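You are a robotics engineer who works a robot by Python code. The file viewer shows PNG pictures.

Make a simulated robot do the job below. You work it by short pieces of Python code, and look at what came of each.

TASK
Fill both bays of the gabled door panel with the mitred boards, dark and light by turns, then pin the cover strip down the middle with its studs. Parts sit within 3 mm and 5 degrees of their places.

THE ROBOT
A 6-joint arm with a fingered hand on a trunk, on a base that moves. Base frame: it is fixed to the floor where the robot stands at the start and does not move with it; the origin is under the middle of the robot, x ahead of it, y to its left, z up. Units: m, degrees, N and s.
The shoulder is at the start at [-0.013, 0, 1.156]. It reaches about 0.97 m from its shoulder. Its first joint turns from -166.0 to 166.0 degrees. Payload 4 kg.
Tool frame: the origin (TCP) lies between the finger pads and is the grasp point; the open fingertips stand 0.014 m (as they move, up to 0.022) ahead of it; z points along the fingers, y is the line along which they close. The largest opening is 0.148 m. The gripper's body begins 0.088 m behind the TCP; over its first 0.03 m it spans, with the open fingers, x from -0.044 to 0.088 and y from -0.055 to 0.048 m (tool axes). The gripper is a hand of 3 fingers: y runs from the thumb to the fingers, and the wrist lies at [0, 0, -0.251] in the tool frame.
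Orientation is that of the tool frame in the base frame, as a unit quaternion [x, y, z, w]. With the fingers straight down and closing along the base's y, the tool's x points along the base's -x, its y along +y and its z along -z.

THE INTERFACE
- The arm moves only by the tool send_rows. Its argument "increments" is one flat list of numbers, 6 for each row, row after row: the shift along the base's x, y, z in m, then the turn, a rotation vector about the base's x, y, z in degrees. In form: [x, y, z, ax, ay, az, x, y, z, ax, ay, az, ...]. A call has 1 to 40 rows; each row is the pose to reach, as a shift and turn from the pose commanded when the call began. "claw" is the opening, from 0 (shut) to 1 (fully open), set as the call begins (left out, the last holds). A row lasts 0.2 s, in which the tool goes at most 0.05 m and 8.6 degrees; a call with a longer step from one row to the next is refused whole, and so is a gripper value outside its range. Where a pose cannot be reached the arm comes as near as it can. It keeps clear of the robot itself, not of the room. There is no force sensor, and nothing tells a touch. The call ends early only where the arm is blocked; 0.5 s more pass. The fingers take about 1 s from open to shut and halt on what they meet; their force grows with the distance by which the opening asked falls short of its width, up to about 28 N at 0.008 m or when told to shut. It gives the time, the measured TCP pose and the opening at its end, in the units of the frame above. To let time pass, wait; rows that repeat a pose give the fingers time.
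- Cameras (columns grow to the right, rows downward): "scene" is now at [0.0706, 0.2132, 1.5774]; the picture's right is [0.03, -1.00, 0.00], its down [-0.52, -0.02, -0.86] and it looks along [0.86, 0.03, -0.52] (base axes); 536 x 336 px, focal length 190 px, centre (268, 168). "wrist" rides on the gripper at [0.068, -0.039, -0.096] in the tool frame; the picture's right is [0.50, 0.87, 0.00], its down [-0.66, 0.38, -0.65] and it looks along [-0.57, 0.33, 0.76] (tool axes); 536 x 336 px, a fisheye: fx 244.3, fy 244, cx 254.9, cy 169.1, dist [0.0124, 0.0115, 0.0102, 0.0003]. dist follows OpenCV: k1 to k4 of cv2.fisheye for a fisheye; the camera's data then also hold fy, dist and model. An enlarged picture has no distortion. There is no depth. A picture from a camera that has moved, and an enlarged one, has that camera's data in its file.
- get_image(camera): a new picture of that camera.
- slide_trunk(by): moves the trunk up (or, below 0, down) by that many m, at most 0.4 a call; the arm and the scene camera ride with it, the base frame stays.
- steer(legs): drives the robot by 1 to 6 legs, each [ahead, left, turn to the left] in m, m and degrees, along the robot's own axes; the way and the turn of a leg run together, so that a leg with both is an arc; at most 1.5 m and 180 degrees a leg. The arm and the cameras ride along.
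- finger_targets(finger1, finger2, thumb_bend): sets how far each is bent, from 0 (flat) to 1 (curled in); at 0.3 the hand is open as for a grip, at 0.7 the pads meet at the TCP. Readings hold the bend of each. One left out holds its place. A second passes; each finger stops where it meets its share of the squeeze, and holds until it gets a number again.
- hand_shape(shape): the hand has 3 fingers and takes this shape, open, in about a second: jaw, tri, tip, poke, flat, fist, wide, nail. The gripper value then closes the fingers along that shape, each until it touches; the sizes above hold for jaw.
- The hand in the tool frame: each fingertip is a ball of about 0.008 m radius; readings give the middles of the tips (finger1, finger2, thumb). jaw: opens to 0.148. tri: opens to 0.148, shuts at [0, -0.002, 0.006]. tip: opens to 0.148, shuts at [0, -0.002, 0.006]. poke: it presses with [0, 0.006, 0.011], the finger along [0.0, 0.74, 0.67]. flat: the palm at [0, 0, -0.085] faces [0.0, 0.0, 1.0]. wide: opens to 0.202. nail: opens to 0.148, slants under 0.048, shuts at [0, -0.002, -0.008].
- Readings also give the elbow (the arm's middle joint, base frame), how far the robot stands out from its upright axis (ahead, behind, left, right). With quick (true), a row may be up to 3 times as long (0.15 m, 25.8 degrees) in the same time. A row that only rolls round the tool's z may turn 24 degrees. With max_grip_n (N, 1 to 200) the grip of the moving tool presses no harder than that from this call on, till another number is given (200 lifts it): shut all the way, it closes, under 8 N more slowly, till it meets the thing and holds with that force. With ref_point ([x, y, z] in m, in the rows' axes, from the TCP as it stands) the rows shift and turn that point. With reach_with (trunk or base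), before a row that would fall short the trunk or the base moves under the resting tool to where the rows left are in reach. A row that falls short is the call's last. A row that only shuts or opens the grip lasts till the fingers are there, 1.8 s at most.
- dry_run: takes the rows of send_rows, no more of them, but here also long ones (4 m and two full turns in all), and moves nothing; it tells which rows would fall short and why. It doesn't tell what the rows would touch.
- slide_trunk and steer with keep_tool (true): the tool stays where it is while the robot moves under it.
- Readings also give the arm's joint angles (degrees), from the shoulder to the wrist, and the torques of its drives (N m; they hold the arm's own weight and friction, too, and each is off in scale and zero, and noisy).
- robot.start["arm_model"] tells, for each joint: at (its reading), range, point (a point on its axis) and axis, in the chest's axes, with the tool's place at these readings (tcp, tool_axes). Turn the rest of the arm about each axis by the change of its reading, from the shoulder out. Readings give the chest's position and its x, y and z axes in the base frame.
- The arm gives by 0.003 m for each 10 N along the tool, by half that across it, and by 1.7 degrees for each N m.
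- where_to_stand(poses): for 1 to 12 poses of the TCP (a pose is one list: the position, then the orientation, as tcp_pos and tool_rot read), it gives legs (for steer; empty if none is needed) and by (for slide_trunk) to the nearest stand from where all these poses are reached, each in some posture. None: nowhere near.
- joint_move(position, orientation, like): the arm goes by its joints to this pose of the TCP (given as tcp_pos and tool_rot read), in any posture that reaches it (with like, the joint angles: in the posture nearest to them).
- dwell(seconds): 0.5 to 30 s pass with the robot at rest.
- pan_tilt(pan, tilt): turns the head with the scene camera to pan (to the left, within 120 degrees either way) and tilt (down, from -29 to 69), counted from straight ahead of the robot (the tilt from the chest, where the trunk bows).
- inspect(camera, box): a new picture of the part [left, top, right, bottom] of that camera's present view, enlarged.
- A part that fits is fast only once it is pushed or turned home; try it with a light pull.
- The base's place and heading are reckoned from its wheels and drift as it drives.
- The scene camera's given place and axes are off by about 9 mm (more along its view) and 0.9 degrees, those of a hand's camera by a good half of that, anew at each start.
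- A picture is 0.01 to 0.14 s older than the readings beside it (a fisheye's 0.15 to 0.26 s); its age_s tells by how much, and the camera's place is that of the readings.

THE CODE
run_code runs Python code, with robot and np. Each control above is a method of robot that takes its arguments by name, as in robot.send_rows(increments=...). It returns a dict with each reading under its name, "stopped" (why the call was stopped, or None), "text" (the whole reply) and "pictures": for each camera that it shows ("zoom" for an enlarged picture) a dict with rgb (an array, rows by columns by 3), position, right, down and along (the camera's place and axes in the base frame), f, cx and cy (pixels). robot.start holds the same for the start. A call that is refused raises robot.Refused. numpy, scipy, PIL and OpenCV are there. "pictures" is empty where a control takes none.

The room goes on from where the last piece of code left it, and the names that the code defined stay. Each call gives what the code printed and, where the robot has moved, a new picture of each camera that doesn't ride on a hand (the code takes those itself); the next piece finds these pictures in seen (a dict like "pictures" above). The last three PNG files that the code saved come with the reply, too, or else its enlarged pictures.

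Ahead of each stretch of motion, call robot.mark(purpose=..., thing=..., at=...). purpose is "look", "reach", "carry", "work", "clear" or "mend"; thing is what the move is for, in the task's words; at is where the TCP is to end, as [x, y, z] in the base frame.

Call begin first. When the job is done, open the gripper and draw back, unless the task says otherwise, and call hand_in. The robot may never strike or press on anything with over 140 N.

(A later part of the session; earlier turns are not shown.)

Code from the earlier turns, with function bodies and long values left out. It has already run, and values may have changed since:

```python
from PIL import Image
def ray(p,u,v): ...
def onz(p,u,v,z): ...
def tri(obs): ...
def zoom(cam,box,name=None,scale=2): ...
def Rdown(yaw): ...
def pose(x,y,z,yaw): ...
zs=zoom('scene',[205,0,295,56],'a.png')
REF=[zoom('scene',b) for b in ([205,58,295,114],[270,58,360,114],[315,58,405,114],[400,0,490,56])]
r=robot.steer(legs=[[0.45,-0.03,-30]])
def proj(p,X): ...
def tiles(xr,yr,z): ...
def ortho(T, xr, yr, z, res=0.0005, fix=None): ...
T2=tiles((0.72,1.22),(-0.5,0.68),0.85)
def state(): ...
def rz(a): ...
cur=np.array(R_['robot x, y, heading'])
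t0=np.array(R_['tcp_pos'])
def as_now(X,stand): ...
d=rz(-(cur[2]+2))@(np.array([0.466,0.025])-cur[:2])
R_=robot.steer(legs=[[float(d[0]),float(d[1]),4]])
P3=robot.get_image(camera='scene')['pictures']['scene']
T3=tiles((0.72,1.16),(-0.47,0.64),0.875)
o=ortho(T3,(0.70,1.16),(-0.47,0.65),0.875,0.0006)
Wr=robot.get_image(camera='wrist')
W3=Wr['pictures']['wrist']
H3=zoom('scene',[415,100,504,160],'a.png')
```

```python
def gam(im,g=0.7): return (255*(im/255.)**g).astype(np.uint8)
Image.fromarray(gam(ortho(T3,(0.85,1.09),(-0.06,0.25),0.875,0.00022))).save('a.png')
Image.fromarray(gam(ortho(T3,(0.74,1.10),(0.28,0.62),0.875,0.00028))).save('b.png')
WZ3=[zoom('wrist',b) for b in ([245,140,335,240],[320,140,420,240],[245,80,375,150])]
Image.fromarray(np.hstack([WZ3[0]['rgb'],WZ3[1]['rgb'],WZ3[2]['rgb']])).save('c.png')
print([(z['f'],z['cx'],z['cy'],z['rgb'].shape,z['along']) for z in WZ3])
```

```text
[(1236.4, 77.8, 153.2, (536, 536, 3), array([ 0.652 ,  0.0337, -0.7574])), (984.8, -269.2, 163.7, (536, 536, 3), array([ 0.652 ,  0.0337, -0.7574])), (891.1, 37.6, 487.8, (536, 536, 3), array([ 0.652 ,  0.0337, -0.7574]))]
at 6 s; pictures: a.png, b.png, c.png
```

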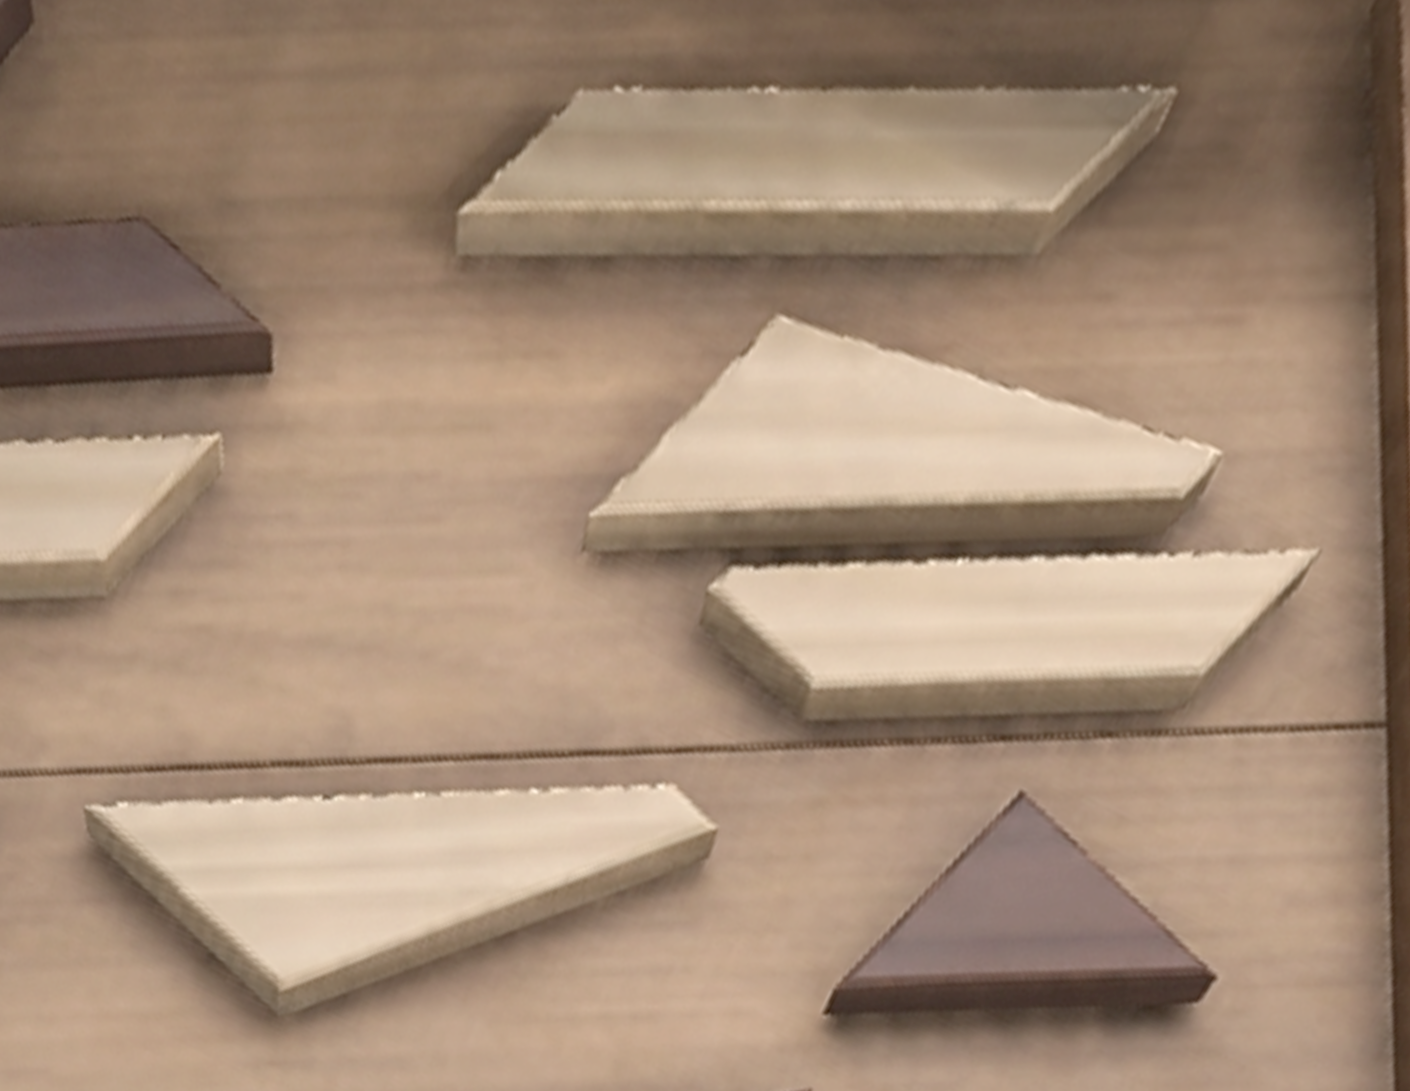

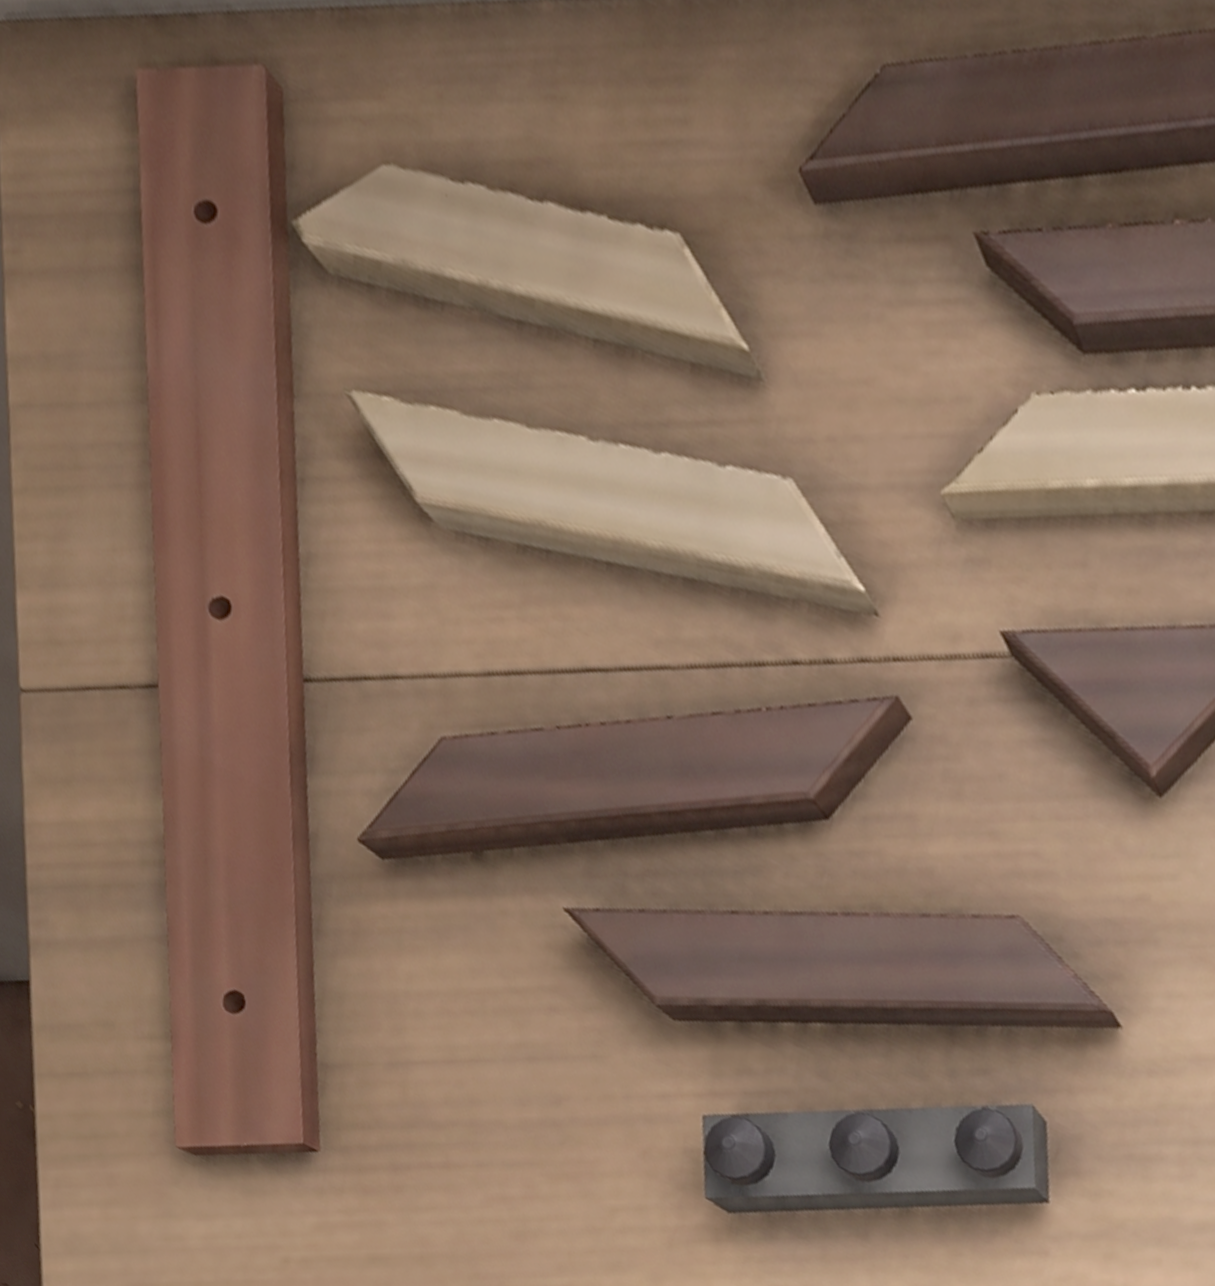

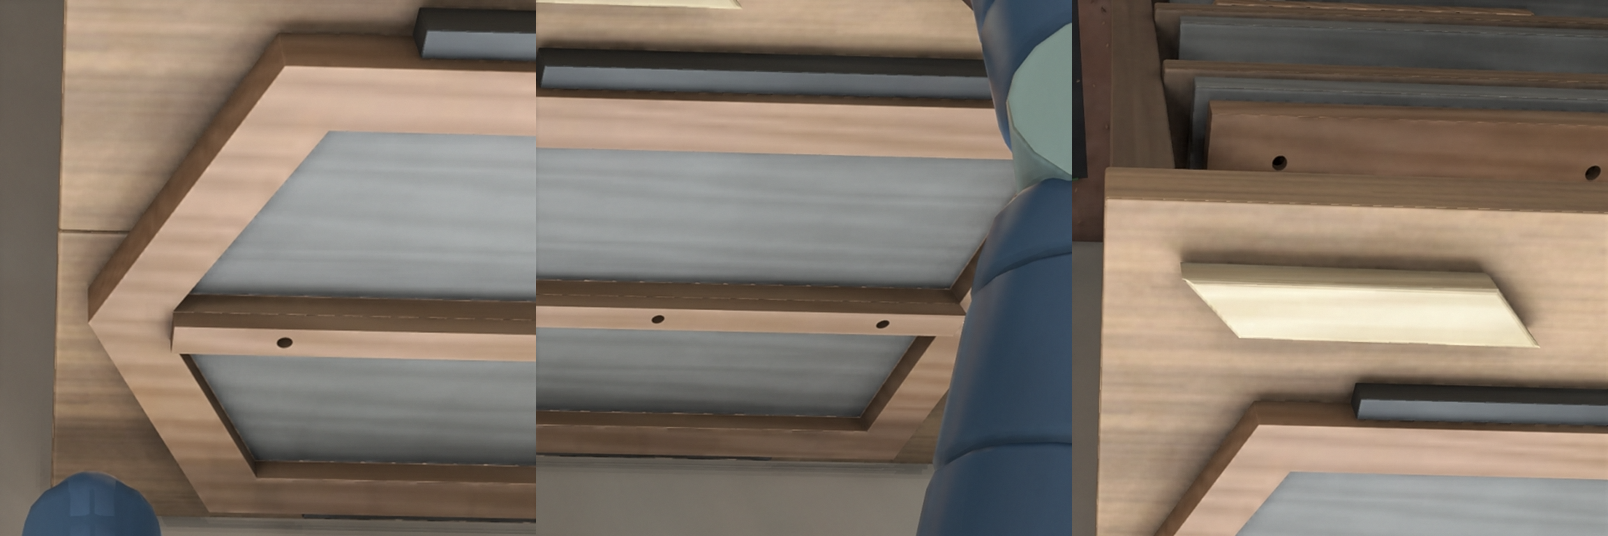

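```python
src=r'''
import numpy as np, cv2
from scipy.spatial.transform import Rotation as Rot
from scipy.optimize import least_squares
from scipy.ndimage import map_coordinates, gaussian_filter
def r2(a):
    c,s=np.cos(a),np.sin(a);return np.array([[c,-s],[s,c]])
def shape(kind,M):
    # far-bay shape in (s,t) about its own reference point, CCW
    w,p=M['w'],M['p']
    if kind=='P': V=np.array([[0,0],[p,0],[p-w,w],[-w,w]]);c=V.mean(0)
    if kind=='T': c0=M['c0'];V=np.array([[0,0],[c0,0],[0,c0]]);c=np.array([1,1])*c0*(1-0.5**.5)
    if kind=='Z':
        a,b=M['za'],M['zb'];w=M['zw'];V=np.array([[a,0],[b,0],[b-w,w],[0,w],[0,a]]);c=np.array([1,1])*(a+b)/4
    if kind=='Q':
        V=np.array([[0,0],[M['qi'],0],[M['qo']-w,w],[-w,w]]);c=np.array([-0.0475,0.072])
    return V-c
def poly(name,M):
    V=shape(name[1],M)
    if name[0]=='n': V=(V*[1,-1])[::-1]
    return V@r2(M[name+'.a']).T+[M[name+'.x'],M[name+'.y']]
def pan(M,st): return np.atleast_2d(st)@r2(M['pa']).T+[M['px'],M['py']]
def z3(V,z): return np.c_[V,np.full(len(V),z)]
def model(M,names,lift={}):
    E=[];S=[]  # edges (A,B,tag), solids (poly,z0,z1)
    z0=M['z0']
    for n in names:
        V=poly(n,M);zb=z0+(M['fl'] if lift.get(n)=='bay' else 0)+M.get(n+'.z',0)
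        T=z3(V,zb+M['tb']);B=z3(V,zb)
        for i in range(len(V)):
            j=(i+1)%len(V);E.append((T[i],T[j],n+':t%d'%i));E.append((B[i],B[j],n+':b%d'%i))
        S.append((V,zb,zb+M['tb']))
    a,W,l1,l2,fw=M['a'],M['W'],M['l1'],M['l2'],M['fw']
    k=(l2-l1)/W;g=fw*np.hypot(1,k);apex=l2+k*a+g;so=l1-k*fw+g
    zf=z0+M['fh'];zl=z0+M['fl'];zs=z0+M['sh']
    for sg in(1,-1):
        I=pan(M,np.array([[0,a],[l2,a],[l1,a+W],[0,a+W]])*[1,sg])
        O=pan(M,np.array([[-fw,0],[-fw,a+W+fw],[so,a+W+fw],[apex,0]])*[1,sg])
        for i in range(4):
            j=(i+1)%4
            if i: E.append((np.r_[I[i],zf],np.r_[I[j],zf],'pan:it%d%d'%(i,sg)))
            E.append((np.r_[I[i],zl],np.r_[I[j],zl],'pan:ib%d%d'%(i,sg)))
        for i in range(3):
            E.append((np.r_[O[i],zf],np.r_[O[i+1],zf],'pan:ot%d%d'%(i,sg)))
            if i!=1:E.append((np.r_[O[i],z0],np.r_[O[i+1],z0],'pan:ob%d%d'%(i,sg)))
        L=pan(M,np.array([[0,a],[l2,a]])*[1,sg]);E.append((np.r_[L[0],zs],np.r_[L[1],zs],'pan:st%d'%sg))
        ap=pan(M,[l2+k*a,0])[0];b0=pan(M,[0,0])[0]
        for Q in([I[3],I[2],O[2],O[1]],[b0,I[3],O[1],O[0]],[ap,O[3],O[2],I[2]]): S.append((np.array(Q),z0,zf))
    S.append((pan(M,[[0,-a],[l2,-a],[l2,a],[0,a]]),z0,zs))
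    S.append((pan(M,[[0,-a-W],[l1,-a-W],[l2,0],[l1,a+W],[0,a+W]]),z0,zl))
    if lift.get('strip')!='no':
        V=np.array([[-1,-1],[1,-1],[1,1],[-1,1]])*[M['sl']/2,M['sw']/2]@r2(M['strip.a']).T+[M['strip.x'],M['strip.y']]
        zb=z0+(M['sh'] if lift.get('strip')=='on' else 0)
        T=z3(V,zb+M['st']);B=z3(V,zb)
        for i in range(4):
            j=(i+1)%4;E.append((T[i],T[j],'strip:t%d'%i));E.append((B[i],B[j],'strip:b%d'%i))
        S.append((V,zb,zb+M['st']))
    V=np.array([[0,0],[M['bd'],0],[M['bd'],M['bl']],[0,M['bl']]])@r2(M['ba']).T+[M['bx'],M['by']]
    T=z3(V,z0)
    for i in(0,2,3): E.append((T[i],T[(i+1)%4],'bench:%d'%i))
    return E,S
def occluded(X,o,S,eps=0.0004):
    D=o-X;occ=np.zeros(len(X),bool)
    for V,z0,z1 in S:
        e=np.roll(V,-1,0)-V;N=np.c_[e[:,1],-e[:,0]];N/=np.linalg.norm(N,axis=1)[:,None]
        if np.sum(V[:,0]*np.roll(V[:,1],-1)-V[:,1]*np.roll(V[:,0],-1))<0:N=-N
        d=(N*V).sum(1)-eps
        N=np.r_[np.c_[N,np.zeros(len(N))],[[0,0,1],[0,0,-1]]];d=np.r_[d,z1-eps,-z0+eps]
        num=d-X@N.T;den=D@N.T;den=np.where(abs(den)<1e-12,1e-12,den);t=num/den
        tin=np.where(den<0,t,-np.inf).max(1);tout=np.where(den>0,t,np.inf).min(1)
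        occ|=(np.maximum(tin,0)<np.minimum(tout,1))
    return occ
def capocc(X,o,caps):
    occ=np.zeros(len(X),bool);D=o-X;L=np.linalg.norm(D,axis=1);D=D/L[:,None]
    for A,B,r in caps:
        for u in np.linspace(0,1,max(2,int(np.linalg.norm(B-A)/r*2)+1)):
            C=A+(B-A)*u-X;t=np.clip((C*D).sum(1),0,L)
            occ|=np.linalg.norm(C-D*t[:,None],axis=1)<r
    return occ
def camR(p): return np.array([p['right'],p['down'],p['along']]).T
def corrected(p,M):
    R=camR(p);U,_,Vt=np.linalg.svd(R);R=U@Vt;o=np.array(p['position'],float);c=p['cam']
    o=o+R@np.array([M[c+'.t%d'%i] for i in range(3)]);R=R@Rot.from_rotvec([M[c+'.r%d'%i] for i in range(3)]).as_matrix()
    g=p.get('grp')
    if g and g+'.t0' in M:
        Q=Rot.from_rotvec([M[g+'.r%d'%i] for i in range(3)]).as_matrix()
        o=o+np.array([M[g+'.t%d'%i] for i in range(3)]);R=Q@R
    return o,R
def prj(p,o,R,X):
    Y=(np.atleast_2d(X)-o)@R
    if p.get('dist') is not None:
        r=np.hypot(Y[:,0],Y[:,1]);th=np.arctan2(r,Y[:,2]);k=p['dist']
        s=th*(1+k[0]*th**2+k[1]*th**4+k[2]*th**6+k[3]*th**8)/np.maximum(r,1e-9)
        return np.c_[p['cx']+p['f']*Y[:,0]*s+.5,p['cy']+p['fy']*Y[:,1]*s+.5]
    z=np.maximum(Y[:,2],1e-3)
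    return np.c_[p['cx']+p['f']*Y[:,0]/z,p['cy']+p['f']*Y[:,1]/z]
def find_edges(p,M,E,S,rad_mm,only=None,step=0.003,thr=0.02):
    o,R=corrected(p,M)
    if '_l' not in p: p['_l']=[gaussian_filter(np.log(p['rgb'][...,c].astype(float)+20),0.7) for c in range(3)]
    h,w=p['rgb'].shape[:2];idx=[];us=[]
    for i,(A,B,tag) in enumerate(E):
        if only and not only(tag): continue
        L=np.linalg.norm(B-A)
        if L<0.006: continue
        u=np.linspace(0.0025/L,1-0.0025/L,max(2,min(60,int(L/step))));idx+=[i]*len(u);us+=list(u)
    if not idx: return None
    idx=np.array(idx);us=np.array(us);A=np.array([e[0] for e in E])[idx];B=np.array([e[1] for e in E])[idx]
    X=A+(B-A)*us[:,None];uv=prj(p,o,R,X)
    ok=(uv[:,0]>6)&(uv[:,0]<w-6)&(uv[:,1]>6)&(uv[:,1]<h-6)&((X-o)@R[:,2]>0.02)
    idx,us,A,B,X,uv=[v[ok] for v in(idx,us,A,B,X,uv)]
    if len(X)==0:return None
    d=(B-A)/np.linalg.norm(B-A,axis=1)[:,None];v=X-o;dist=np.linalg.norm(v,axis=1);n3=np.cross(d,v);n3/=np.linalg.norm(n3,axis=1)[:,None]
    ok=~occluded(X,o,S)
    if p.get('caps'): ok&=~capocc(X,o,p['caps'])
    # bottom edges count only where the side face shows well
    for k in np.where(ok)[0]:
        tag=E[idx[k]][2].split(':')[1]
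        if tag[0]=='b' or tag[:2] in('ib','ob'):
            if abs(n3[k,2])<0.2: ok[k]=False
    idx,us,X,uv,d,n3,dist=[v[ok] for v in(idx,us,X,uv,d,n3,dist)]
    if len(X)==0:return None
    tg=prj(p,o,R,X+d*1e-3)-uv;tg/=np.linalg.norm(tg,axis=1)[:,None];n=np.c_[-tg[:,1],tg[:,0]]
    sc=np.abs(((prj(p,o,R,X+n3*1e-3)-uv)*n).sum(1)) # px per mm
    rad=np.maximum(rad_mm*sc,1.5);K=int(min(60,np.ceil(rad.max())+2));offs=np.arange(-K,K+0.01,0.5)
    G=0
    for c in range(3):
        pr=0
        for a in(-2,-1,0,1,2):
            P=uv[:,None,:]+n[:,None,:]*offs[None,:,None]+a*tg[:,None,:]-0.5
            pr=pr+map_coordinates(p['_l'][c],[P[...,1],P[...,0]],order=1,mode='nearest')/5
        G=G+(np.gradient(pr,0.5,axis=1))**2/3
    G=np.sqrt(G);Gw=G*np.exp(-0.5*(offs[None]/rad[:,None])**2)
    pk=np.zeros_like(G,bool);pk[:,1:-1]=(G[:,1:-1]>=G[:,:-2])&(G[:,1:-1]>=G[:,2:])
    Gw=np.where(pk&(abs(offs)[None]<=rad[:,None]),Gw,0);j=np.clip(Gw.argmax(1),1,len(offs)-2);ar=np.arange(len(j))
    g0,g1,g2=G[ar,j-1],G[ar,j],G[ar,j+1];off=offs[j]+0.25*(g0-g2)/np.minimum(g0-2*g1+g2,-1e-9)
    ok=(Gw.max(1)>thr)
    if ok.sum()==0:return None
    return dict(p=p,idx=idx[ok],u=us[ok],uv=(uv+n*off[:,None])[ok],n=n[ok],sc=sc[ok],g=g1[ok],tags=[E[i][2] for i in idx[ok]])
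def resid(f,M,A,B):
    o,R=corrected(f['p'],M);X=A[f['idx']]+(B-A)[f['idx']]*f['u'][:,None]
    return ((prj(f['p'],o,R,X)-f['uv'])*f['n']).sum(1)/f['sc'] # mm
def fit(M,views,names,free,rads,prior={},extra=None,lift={},only=None,verbose=True,its=3):
    M=dict(M)
    for rad in rads:
        cache={}
        def mod(M,p):
            key=p.get('cfg')
            return model(M,names,lift)
        E,S=model(M,names,lift)
        F=[f for f in(find_edges(p,M,E,S,rad,only) for p in views) if f]
        def res(x):
            N=dict(M);N.update(zip(free,x));E,_=model(N,names,lift);A=np.array([e[0] for e in E]);B=np.array([e[1] for e in E])
            r=[resid(f,N,A,B)*f['p'].get('wt',1) for f in F]
            ex=[(N[k]-m)/s for k,(m,s) in prior.items() if k in free]
            if extra: ex=ex+list(extra(N))
            return np.concatenate(r),np.array(ex,float)
        x=np.array([M[k] for k in free])
        for it in range(its):
            r,e=res(x);c=max(0.35,rad/4);wv=np.sqrt(1/(1+(r/c)**2))/1.5
            J=[]
            for i in range(len(x)):
                y=x.copy();y[i]+=1e-6;r1,e1=res(y);J.append(np.r_[(r1-r)*wv,e1-e]/1e-6)
            J=np.array(J).T;H=J.T@J+np.eye(len(x))*1e2;x=x-np.linalg.solve(H,J.T@np.r_[r*wv,e])
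        M.update(zip(free,x));r,e=res(x)
        if verbose: print('rad',rad,'n',len(r),'med|r| mm',np.median(abs(r)).round(3),'extra rms',np.sqrt(np.mean(e**2)).round(2) if len(e) else 0)
    sd=dict(zip(free,np.sqrt(np.diag(np.linalg.inv(H)))))
    return M,sd,F
def overlay(p,M,names,lift={},scale=2,g=0.75,extraE=[]):
    im=(255*(p['rgb']/255.)**g).astype(np.uint8);im=cv2.resize(im,None,fx=scale,fy=scale,interpolation=cv2.INTER_CUBIC)
    E,S=model(M,names,lift);o,R=corrected(p,M)
    for A,B,tag in E+extraE:
        X=A+(B-A)*np.linspace(0,1,max(3,int(np.linalg.norm(B-A)/0.003)))[:,None]
        X=X[(X-o)@R[:,2]>0.02]
        if len(X)==0: continue
        if not tag.startswith('x'): X=X[~occluded(X,o,S)]
        if len(X)==0: continue
        for u,v in prj(p,o,R,X)*scale-0.5:
            if 0<=u<im.shape[1] and 0<=v<im.shape[0]: cv2.circle(im,(int(u*16),int(v*16)),16,(255,0,255) if tag.startswith('x') else (0,255,0),-1,cv2.LINE_AA,4)
    return im
'''
open('lib.py','w').write(src);exec(src)
M=dict(z0=0.860,tb=0.0165,w=0.092,p=0.0385,c0=0.059,za=0.060,zb=0.098,zw=0.092,qi=0.012,qo=0.061,
 a=0.008,W=0.094,l1=0.262,l2=0.303,fw=0.027,fh=0.020,fl=0.008,sh=0.026,sl=0.30,sw=0.036,st=0.014,bd=0.378,bl=1.06)
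px=lambda L:np.array([[1.16-0.0006*r,0.65-0.0006*c] for c,r in L])
init={'fP1':[(424,177),(460,130),(679,107),(640,156)],'fP3':[(218,492),(256,445),(471,425),(432,474)],'fP5':[(716,606),(752,555),(965,516),(927,567)],
'fP2':[(489,328),(532,283),(749,276),(706,322)],'fP4':[(835,195),(879,149),(1099,149),(1053,194)],
'nP1':[(505,209),(723,197),(767,238),(552,250)],'nP3':[(314,524),(527,528),(574,576),(360,573)],'nP5':[(1138,602),(1355,598),(1398,641),(1183,644)],
'nP2':[(214,283),(420,324),(456,377),(246,337)],'nP4':[(1511,592),(1730,586),(1775,628),(1558,634)],
'fT0':[(517,395),(656,391),(589,463)],'nT0':[(1042,407),(1113,475),(974,478)],
'nZ0':[(187,203),(228,177),(367,208),(402,262),(193,213)],'fZ0':[(926,331),(934,324),(1150,318),(1106,364),(965,367)],
'fQ0':[(884,305),(953,232),(1115,282),(1103,296)],'nQ0':[(698,412),(916,404),(930,420),(771,479)]}
names=list(init)
for n,L in init.items():
    Pn=px(L);best=None
    for a in np.radians(np.arange(-30,30,0.25))+np.radians(-45 if n[0]=='f' else -135):
        M.update({n+'.a':a,n+'.x':0,n+'.y':0});V=poly(n,M);t=Pn.mean(0)-V.mean(0)
        e=np.linalg.norm((V+t)[:,None]-Pn[None],axis=2).min(1).mean()
        if best is None or e<best[0]:best=(e,a,t)
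    M.update({n+'.a':best[1],n+'.x':best[2][0],n+'.y':best[2][1]});print(n,round(best[0]*1000,1),np.degrees(best[1]).round(1),best[2].round(3))
o3=np.array(P3['position'])
def relift(xy,z): return o3[:2]+(xy-o3[:2])*(o3[2]-z)/(o3[2]-0.875)
c=relift(px([(1228,142),(1235,482),(1672,125),(1679,466)]),0.880)
M['px'],M['py']=(c[0]+c[1])/2;d=c[2]+c[3]-c[0]-c[1];M['pa']=np.arctan2(d[1],d[0]);print(np.linalg.norm(c[0]-c[1]),np.linalg.norm(d)/2)
c=px([(115,131),(175,131),(192,634),(133,634)]);M['strip.x'],M['strip.y']=c.mean(0);M['strip.a']=np.radians(2)
c=relift(px([(1805,677),(72,732)]),0.86);M['bx'],M['by']=c[0];d=c[1]-c[0];M['bl']=np.linalg.norm(d);M['ba']=np.arctan2(d[1],d[0])-np.pi/2
for c in('scene','wrist'):
    for i in range(3):M[c+'.t%d'%i]=0;M[c+'.r%d'%i]=0
for t in T3:t['cam']='scene';t['grp']='s3'
shapeK=['tb','w','p','c0','za','zb','zw','qi','qo','a','W','l1','l2','fw','fh','fl','sh','sl','sw','st','bl']
poseK=[n+k for n in names+['strip'] for k in('.x','.y','.a')]+['px','py','pa','bx','by','ba']
import time;t_=time.time()
M1,sd,F=fit(M,T3,names,shapeK+poseK+['scene.r0','scene.r1','scene.r2'],[4,3,2,1.2],prior={'scene.r%d'%i:(0,0.012) for i in range(3)})
print(time.time()-t_);print({k:round(M1[k]*1000,1) for k in shapeK});print([np.degrees(M1['scene.r%d'%i]).round(2) for i in range(3)])
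```

```text
fP1 1.1 -39.2 [1.074 0.32 ]
fP3 0.9 -39.8 [0.885 0.443]
fP5 0.7 -34.8 [0.823 0.146]
fP2 0.5 -43.2 [0.979 0.279]
fP4 0.7 -44.8 [1.057 0.07 ]
nP1 0.9 -131.8 [1.026 0.268]
nP3 1.2 -136.2 [0.83  0.384]
nP5 1.0 -134.2 [ 0.787 -0.111]
nP2 1.5 -146.0 [0.962 0.45 ]
nP4 0.8 -133.2 [ 0.794 -0.336]
fT0 0.2 -43.2 [0.907 0.297]
nT0 0.0 -133.8 [0.891 0.024]
nZ0 1.1 -148.0 [1.032 0.473]
fZ0 0.3 -43.5 [0.954 0.029]
fQ0 0.6 -42.8 [0.996 0.074]
nQ0 0.9 -133.5 [0.897 0.185]
0.2024922788229988 0.2645575598860228
rad 4 n 3992 med|r| mm 0.136 extra rms 0.87
rad 3 n 4042 med|r| mm 0.118 extra rms 1.02
rad 2 n 4000 med|r| mm 0.106 extra rms 0.99
rad 1.2 n 3924 med|r| mm 0.096 extra rms 0.96
10.62976360321045
{'tb': np.float64(14.8), 'w': np.float64(90.9), 'p': np.float64(37.2), 'c0': np.float64(58.6), 'za': np.float64(60.0), 'zb': np.float64(97.2), 'zw': np.float64(109.9), 'qi': np.float64(13.3), 'qo': np.float64(58.8), 'a': np.float64(7.9), 'W': np.float64(91.6), 'l1': np.float64(259.7), 'l2': np.float64(296.8), 'fw': np.float64(27.0), 'fh': np.float64(17.9), 'fl': np.float64(9.2), 'sh': np.float64(25.7), 'sl': np.float64(302.6), 'sw': np.float64(36.6), 'st': np.float64(9.2), 'bl': np.float64(1057.3)}
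[np.float64(-1.1), np.float64(-0.26), np.float64(0.15)]
at 6 s; pictures: none, as the robot has not moved
```

```python
src=src.replace("w=M['zw'];","");open('lib.py','w').write(src);exec(src)
def toolR(r): return Rot.from_quat(r['tool_rot']).as_matrix()
def tips_w(r): return np.array(r['tcp_pos'])+np.array(r['fingertips'])@toolR(r).T
def handcaps(r,scene=False):
    R=toolR(r);t=np.array(r['tcp_pos']);C=[]
    for tip,d in zip(np.array(r['fingertips']),([0.866,0.5],[-0.866,0.5],[0,-1])):
        d=np.r_[d,0];base=d*0.04+[0,0,-0.09];rt=tip@d
        mid=(base+tip)/2+d*(0.004+0.2*max(0,0.082-rt))
        C+=[(t+R@tip,t+R@mid,0.013),(t+R@mid,t+R@base,0.016)]
    if scene:
        C+=[(t+R@[0,0,-0.115],t+R@[0,0,-0.27],0.06),(t+R@[0.068,-0.039,-0.1],t+R@[0.03,-0.02,-0.14],0.035),(t+R@[0,0,-0.251],np.array(r['elbow']),0.07),(np.array(r['elbow']),np.array(r['chest position']),0.09)]
    return C
for t in T2:t['cam']='scene';t['grp']='s2'
for t in REF:t['cam']='scene';t['grp']='s1'
WZ3+=[zoom('wrist',b) for b in ([455,140,535,235],)]
for t in WZ3:t['cam']='wrist';t['grp']='s3';t['caps']=handcaps(R_)
M2=dict(M1)
for g in('s1','s2'):
    for i in range(3):M2[g+'.t%d'%i]=0;M2[g+'.r%d'%i]=0
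camK=lambda c:[c+'.%s%d'%(k,i) for k in'tr' for i in range(3)]
for f,t in zip('abc',(REF[2],T2[10],WZ3[0])): Image.fromarray(overlay(t,M2,names)).save(f+'.png')
```

```text
at 6 s; pictures: a.png, b.png, c.png
```

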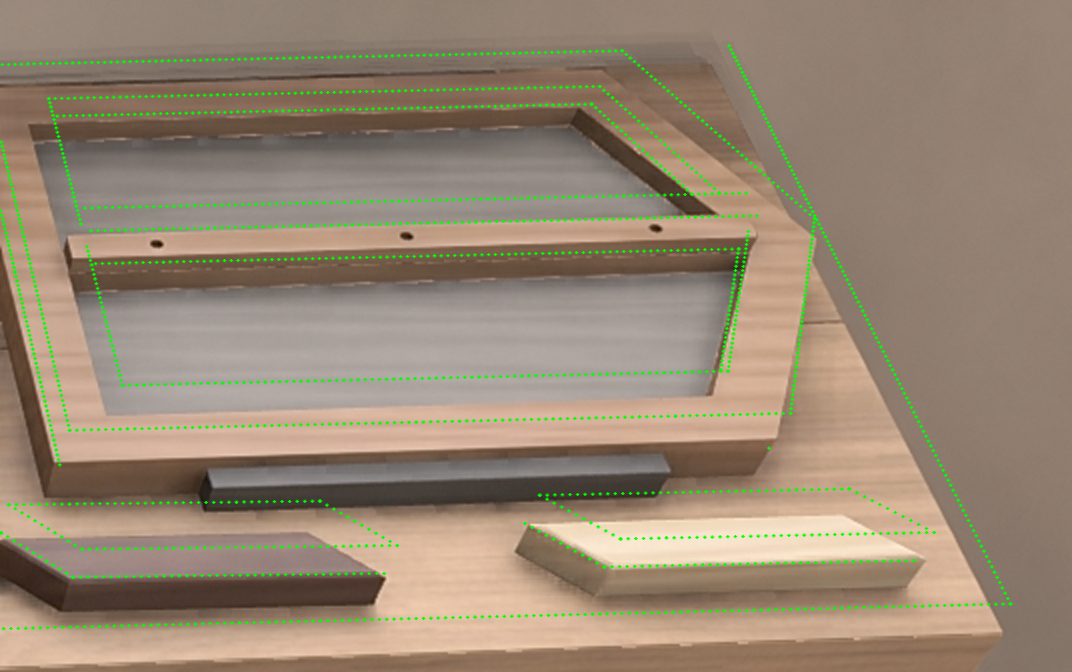

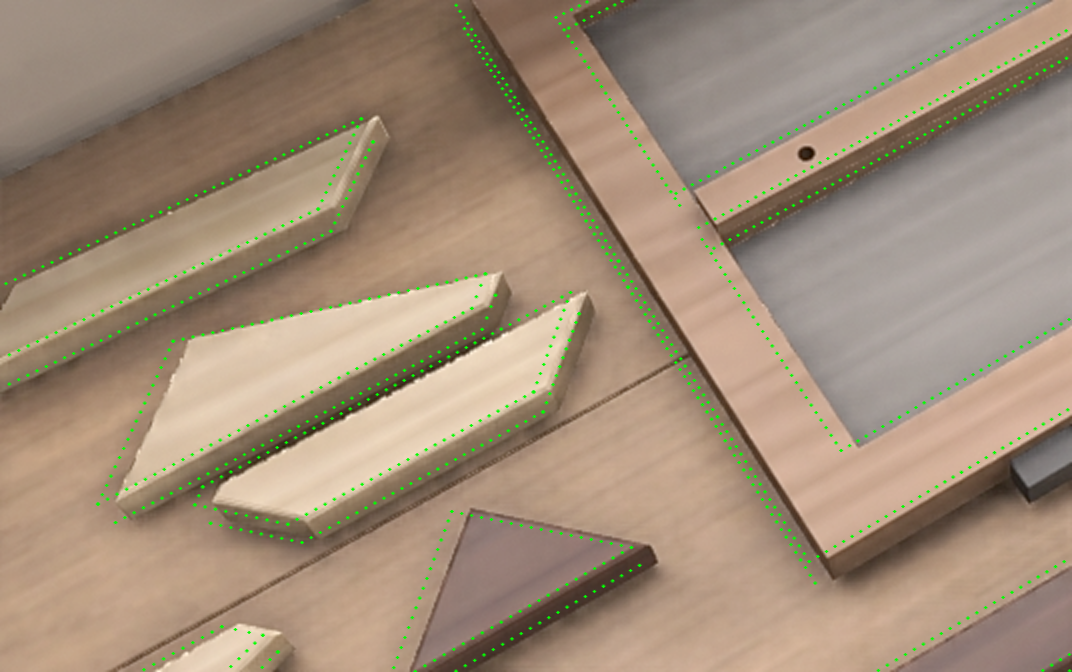

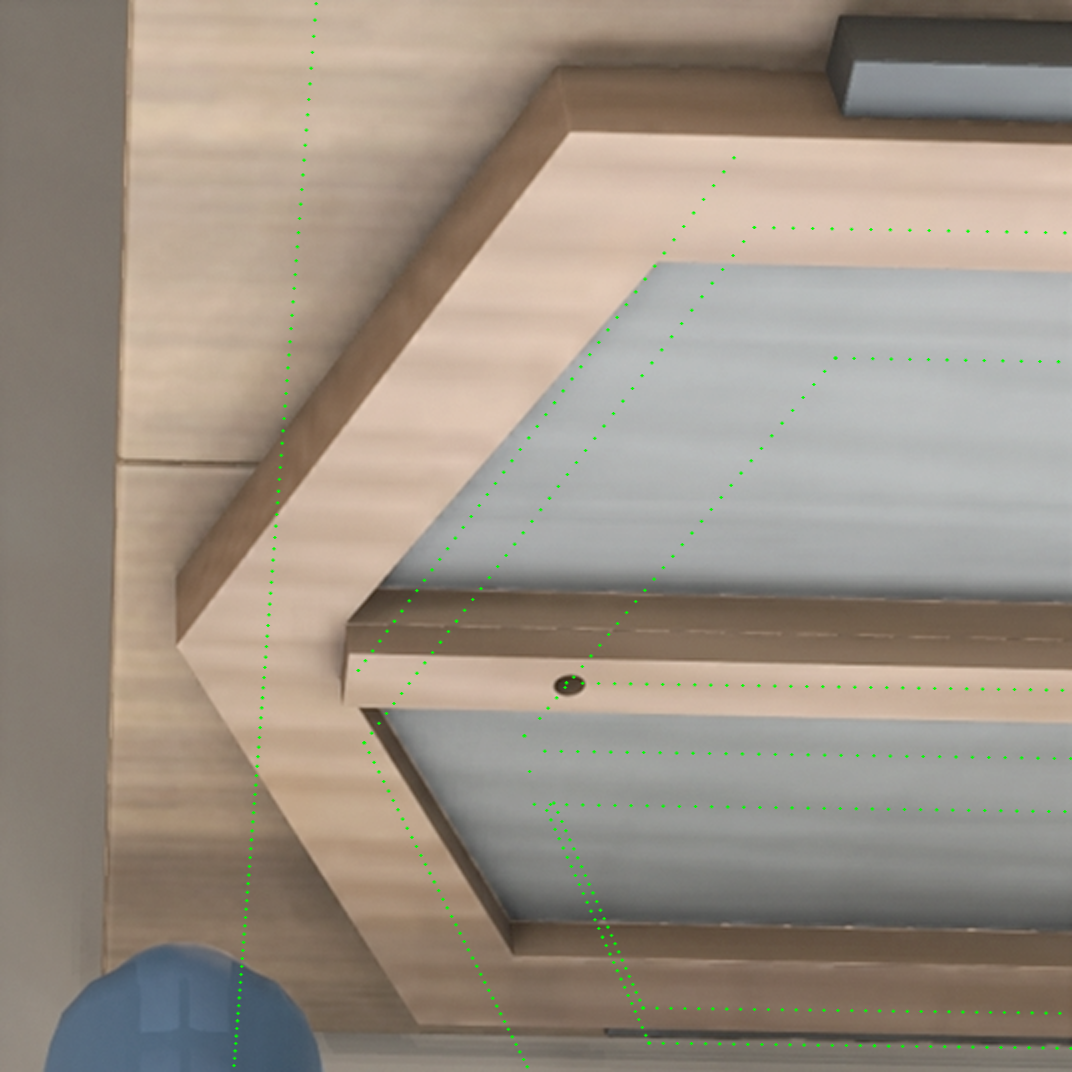

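```python
def mpts(M):
    a,W,l1,l2,fw=M['a'],M['W'],M['l1'],M['l2'],M['fw'];k=(l2-l1)/W;g=fw*np.hypot(1,k);apex=l2+k*a+g;so=l1-k*fw+g;zf=M['z0']+M['fh']
    D=dict(A=[l1,-a-W],B=[apex,0],C=[l1,a+W],D=[so,-a-W-fw],E=[0,-a-W],F=[0,a+W])
    D={k:np.r_[pan(M,v)[0],zf] for k,v in D.items()};D['G']=np.array([M['bx'],M['by'],M['z0']]);return D
W3['cam']='wrist';W3['grp']='s3';H3['cam']='scene';H3['grp']='s3'
obs=[(WZ3[0],'A',657/2,263/2),(WZ3[0],'B',89,323),(WZ3[0],'C',256.5,477.5),(WZ3[0],'D',285,65.5),(WZ3[1],'F',330,431),(WZ3[2],'G',34,200),
(REF[2],'A',356,198),(REF[2],'B',408,120),(REF[2],'C',291,54),(REF[2],'D',388.5,218.5),(REF[2],'E',53,207.5),(REF[2],'F',14.5,62),(REF[2],'G',501,315.5),
(T2[10],'E',429,222.5),(T2[10],'F',287,7.5)]
tw=tips_w(R_);R3=R_
tobs=[(H3,tw[1],155/2,152/2),(H3,tw[0],392/2,590/2),(W3,tw[2],327/3,252/3),(W3,tw[0],1224/3,252/3),(W3,tw[1],772/3,732/3)]
def pres(p,M,X,u,v):
    o,R=corrected(p,M);return (prj(p,o,R,X)[0]-[u,v])/p['f']*np.linalg.norm(X-o)*1000
def extra0(M):
    D=mpts(M);return np.concatenate([pres(p,M,D[k],u,v)/0.5 for p,k,u,v in obs]+[pres(p,M,X,u,v)/1.0 for p,X,u,v in tobs])
prior={}
for i in range(3):
    prior['scene.t%d'%i]=(0,0.006 if i<2 else 0.012);prior['scene.r%d'%i]=(0,0.012);prior['wrist.t%d'%i]=(0,0.0035 if i<2 else 0.007);prior['wrist.r%d'%i]=(0,0.007)
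    for g in('s1','s2'):
        prior[g+'.t%d'%i]=(0,0.015 if i<2 else 0.001);prior[g+'.r%d'%i]=(0,0.02 if i==2 else 0.001)
shapeK=[k for k in shapeK if k!='zw']
allK=shapeK+poseK+['z0']+camK('scene')+camK('wrist')+camK('s1')+camK('s2')
M3,sd,F=fit(M2,T3,names,allK,[2,1.5],prior=prior,extra=extra0,its=5)
def show(M,ks,sd=None): print({k:(round(float(M[k]*(1000 if '.r' not in k and not k.endswith('.a') and k not in('pa','ba') else 57.3)),2),)+((round(float(sd[k]*(1000 if '.r' not in k and not k.endswith('.a') and k not in('pa','ba') else 57.3)),2),) if sd and k in sd else ()) for k in ks})
show(M3,shapeK+['z0']+camK('scene')+camK('wrist')+camK('s1')+camK('s2'),sd);print(extra0(M3).round(1))
```

```text
rad 2 n 3935 med|r| mm 0.116 extra rms 0.85
rad 1.5 n 4047 med|r| mm 0.114 extra rms 0.86
{'tb': (15.01, 0.21), 'w': (92.44, 0.59), 'p': (37.78, 0.28), 'c0': (59.52, 0.58), 'za': (60.97, 0.64), 'zb': (98.82, 0.79), 'qi': (13.45, 0.59), 'qo': (59.76, 0.63), 'a': (8.0, 0.14), 'W': (92.8, 0.55), 'l1': (262.42, 1.4), 'l2': (306.34, 1.63), 'fw': (27.63, 0.21), 'fh': (19.07, 0.45), 'fl': (10.39, 0.51), 'sh': (26.91, 0.57), 'sl': (307.98, 2.05), 'sw': (37.23, 0.41), 'st': (9.31, 0.55), 'bl': (1074.26, 6.05), 'z0': (826.64, 1.64), 'scene.t0': (15.84, 3.15), 'scene.t1': (0.01, 1.8), 'scene.t2': (26.33, 3.21), 'scene.r0': (-1.07, 0.07), 'scene.r1': (-0.1, 0.13), 'scene.r2': (0.63, 0.18), 'wrist.t0': (-2.12, 0.74), 'wrist.t1': (0.25, 0.72), 'wrist.t2': (4.95, 0.85), 'wrist.r0': (0.41, 0.13), 'wrist.r1': (-0.12, 0.17), 'wrist.r2': (0.07, 0.18), 's1.t0': (5.22, 2.1), 's1.t1': (-1.43, 2.21), 's1.t2': (-0.06, 0.78), 's1.r0': (0.0, 0.05), 's1.r1': (-0.03, 0.05), 's1.r2': (-0.58, 0.1), 's2.t0': (0.32, 1.41), 's2.t1': (2.97, 1.87), 's2.t2': (0.3, 0.95), 's2.r0': (-0.0, 0.06), 's2.r1': (-0.01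, 0.06), 's2.r2': (0.1, 0.2)}
[-1.5 -0.1 -0.3  0.5 -1.7  0.4  1.3 -0.2  1.1 -0.6  0.8 -0.1  1.8 -0.1
  0.4 -0.6 -0.5 -0.6 -2.3  1.7  0.2 -0.   0.3 -0.   0.1 -0.3  0.3  0.5
 -0.3 -0.5  0.2  1.4  0.5 -0.9  0.1  0.7 -0.   1.1 -0.1 -1.3]
at 6 s; pictures: none, as the robot has not moved
```

```python
def extraT(M): return np.concatenate([pres(p,M,X,u,v)/1.0 for p,X,u,v in tobs])
REFv=[REF[1],REF[2]]
for t in REFv: t['wt']=0.5
t_=time.time()
M4,sd,F=fit(M3,T3+T2+REFv+WZ3,names,allK,[2.5,1.5,1.0],prior=prior,extra=extraT,its=3)
print(time.time()-t_)
show(M4,shapeK+['z0']+camK('scene')+camK('wrist')+camK('s1')+camK('s2'),sd);print(extraT(M4).round(1))
for f,t in zip('abc',(WZ3[2],T2[10],WZ3[0])): Image.fromarray(overlay(t,M4,names)).save(f+'.png')
```

```text
rad 2.5 n 12809 med|r| mm 0.12 extra rms 0.87
rad 1.5 n 12744 med|r| mm 0.111 extra rms 0.85
rad 1.0 n 12692 med|r| mm 0.106 extra rms 0.85
18.09422540664673
{'tb': (15.28, 0.13), 'w': (92.27, 0.49), 'p': (37.6, 0.22), 'c0': (59.48, 0.43), 'za': (61.08, 0.48), 'zb': (98.74, 0.62), 'qi': (13.32, 0.4), 'qo': (59.51, 0.46), 'a': (7.97, 0.09), 'W': (92.92, 0.48), 'l1': (263.19, 1.31), 'l2': (307.85, 1.53), 'fw': (27.49, 0.16), 'fh': (18.34, 0.25), 'fl': (9.47, 0.27), 'sh': (26.38, 0.29), 'sl': (307.11, 1.67), 'sw': (37.23, 0.3), 'st': (9.3, 0.24), 'bl': (1074.32, 5.42), 'z0': (826.46, 1.43), 'scene.t0': (13.36, 2.88), 'scene.t1': (-0.92, 1.71), 'scene.t2': (26.36, 2.87), 'scene.r0': (-1.18, 0.05), 'scene.r1': (0.05, 0.11), 'scene.r2': (0.6, 0.18), 'wrist.t0': (-1.79, 0.67), 'wrist.t1': (-0.12, 0.5), 'wrist.t2': (5.13, 0.76), 'wrist.r0': (0.41, 0.06), 'wrist.r1': (-0.17, 0.13), 'wrist.r2': (-0.05, 0.16), 's1.t0': (7.76, 1.76), 's1.t1': (1.83, 1.78), 's1.t2': (-0.11, 0.77), 's1.r0': (-0.01, 0.04), 's1.r1': (0.01, 0.04), 's1.r2':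 (-0.76, 0.07), 's2.t0': (1.21, 0.87), 's2.t1': (2.37, 1.03), 's2.t2': (0.18, 0.41), 's2.r0': (0.02, 0.02), 's2.r1': (0.01, 0.04), 's2.r2': (0.1, 0.01)}
[ 0.4  1.8  0.4 -0.5 -0.1  0.9  0.   1.5 -0.4 -0.9]
at 6 s; pictures: a.png, b.png, c.png
```

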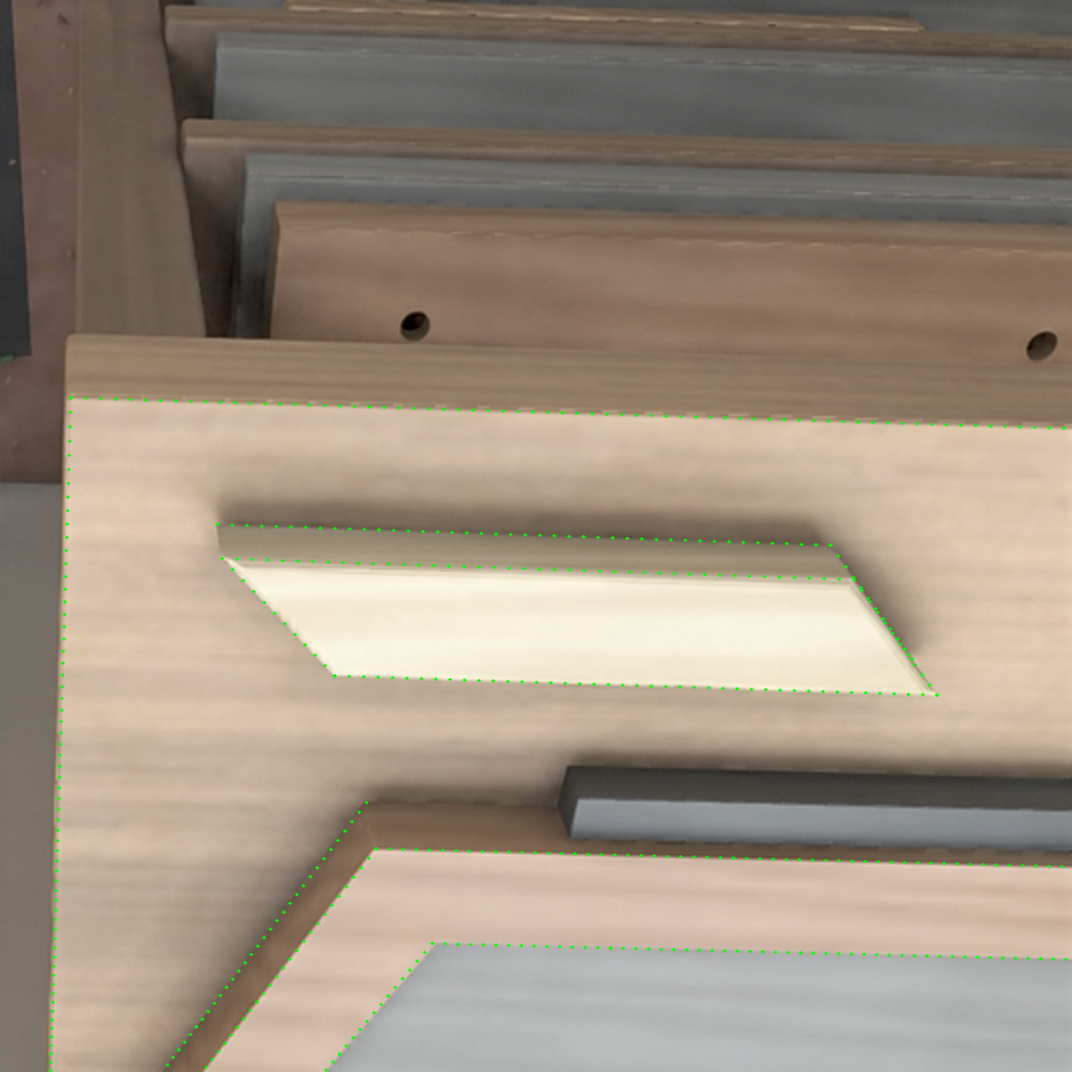

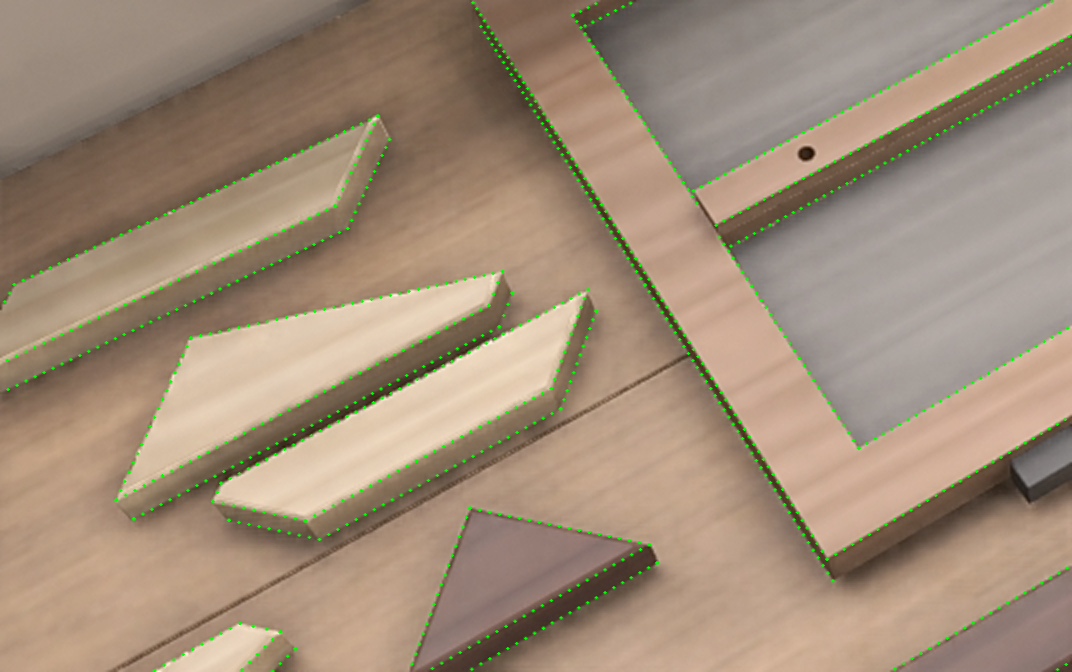

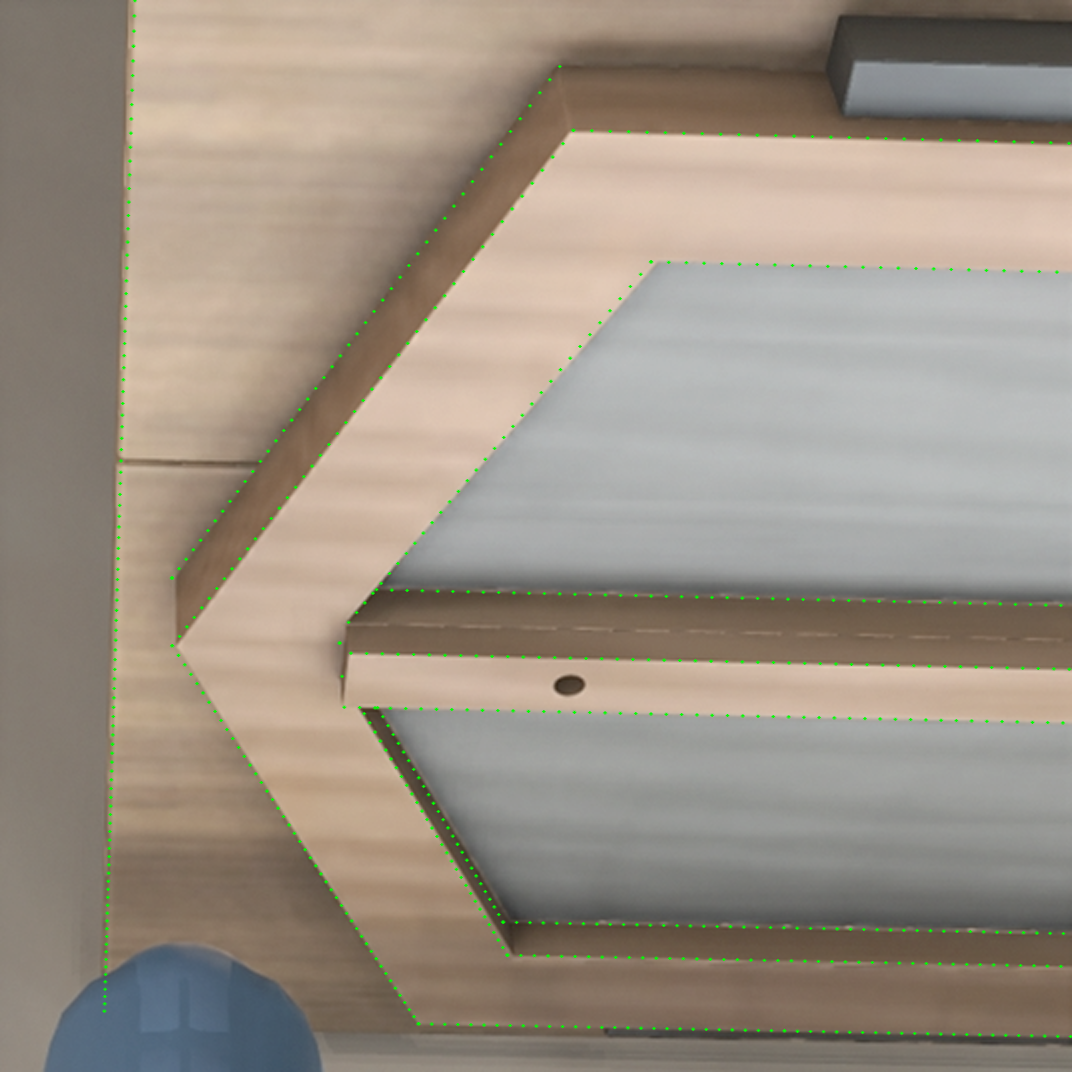

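```python
M=M4
zs['cam']='scene';zs['grp']='s1'
S3=zoom('scene',[95,105,184,161],'a.png');S3['cam']='scene';S3['grp']='s3'
S4=zoom('scene',[350,10,439,66],'b.png');S4['cam']='scene';S4['grp']='s3'
H4=zoom('scene',[420,30,536,140],'c.png');H4['cam']='scene';H4['grp']='s3'
for n in names+['strip']: print(n,round(M[n+'.x'],4),round(M[n+'.y'],4),round(np.degrees(M[n+'.a']),1))
print(M['px'],M['py'],np.degrees(M['pa']),M['bx'],M['by'],np.degrees(M['ba']))
```

```text
fP1 1.0747 0.3075 -40.0
fP3 0.8875 0.4363 -40.8
fP5 0.8212 0.1341 -35.6
fP2 0.9784 0.2667 -44.1
fP4 1.053 0.0563 -46.0
nP1 1.0256 0.256 -132.7
nP3 0.8323 0.3774 -136.7
nP5 0.7813 -0.1236 -134.9
nP2 0.9659 0.4417 -147.2
nP4 0.7847 -0.3471 -134.2
fT0 0.9074 0.2869 -44.2
nT0 0.8874 0.0117 -134.0
nZ0 1.0348 0.464 -149.3
fZ0 0.9495 0.0153 -44.2
fQ0 0.992 0.0609 -44.3
nQ0 0.8955 0.173 -134.0
strip 0.937 0.5553 1.0
0.9645672044329962 -0.10051733150018632 -88.90020918318571 0.746652596828891 -0.458018559755104 1.0921266410161283
at 6 s; pictures: a.png, b.png, c.png
```

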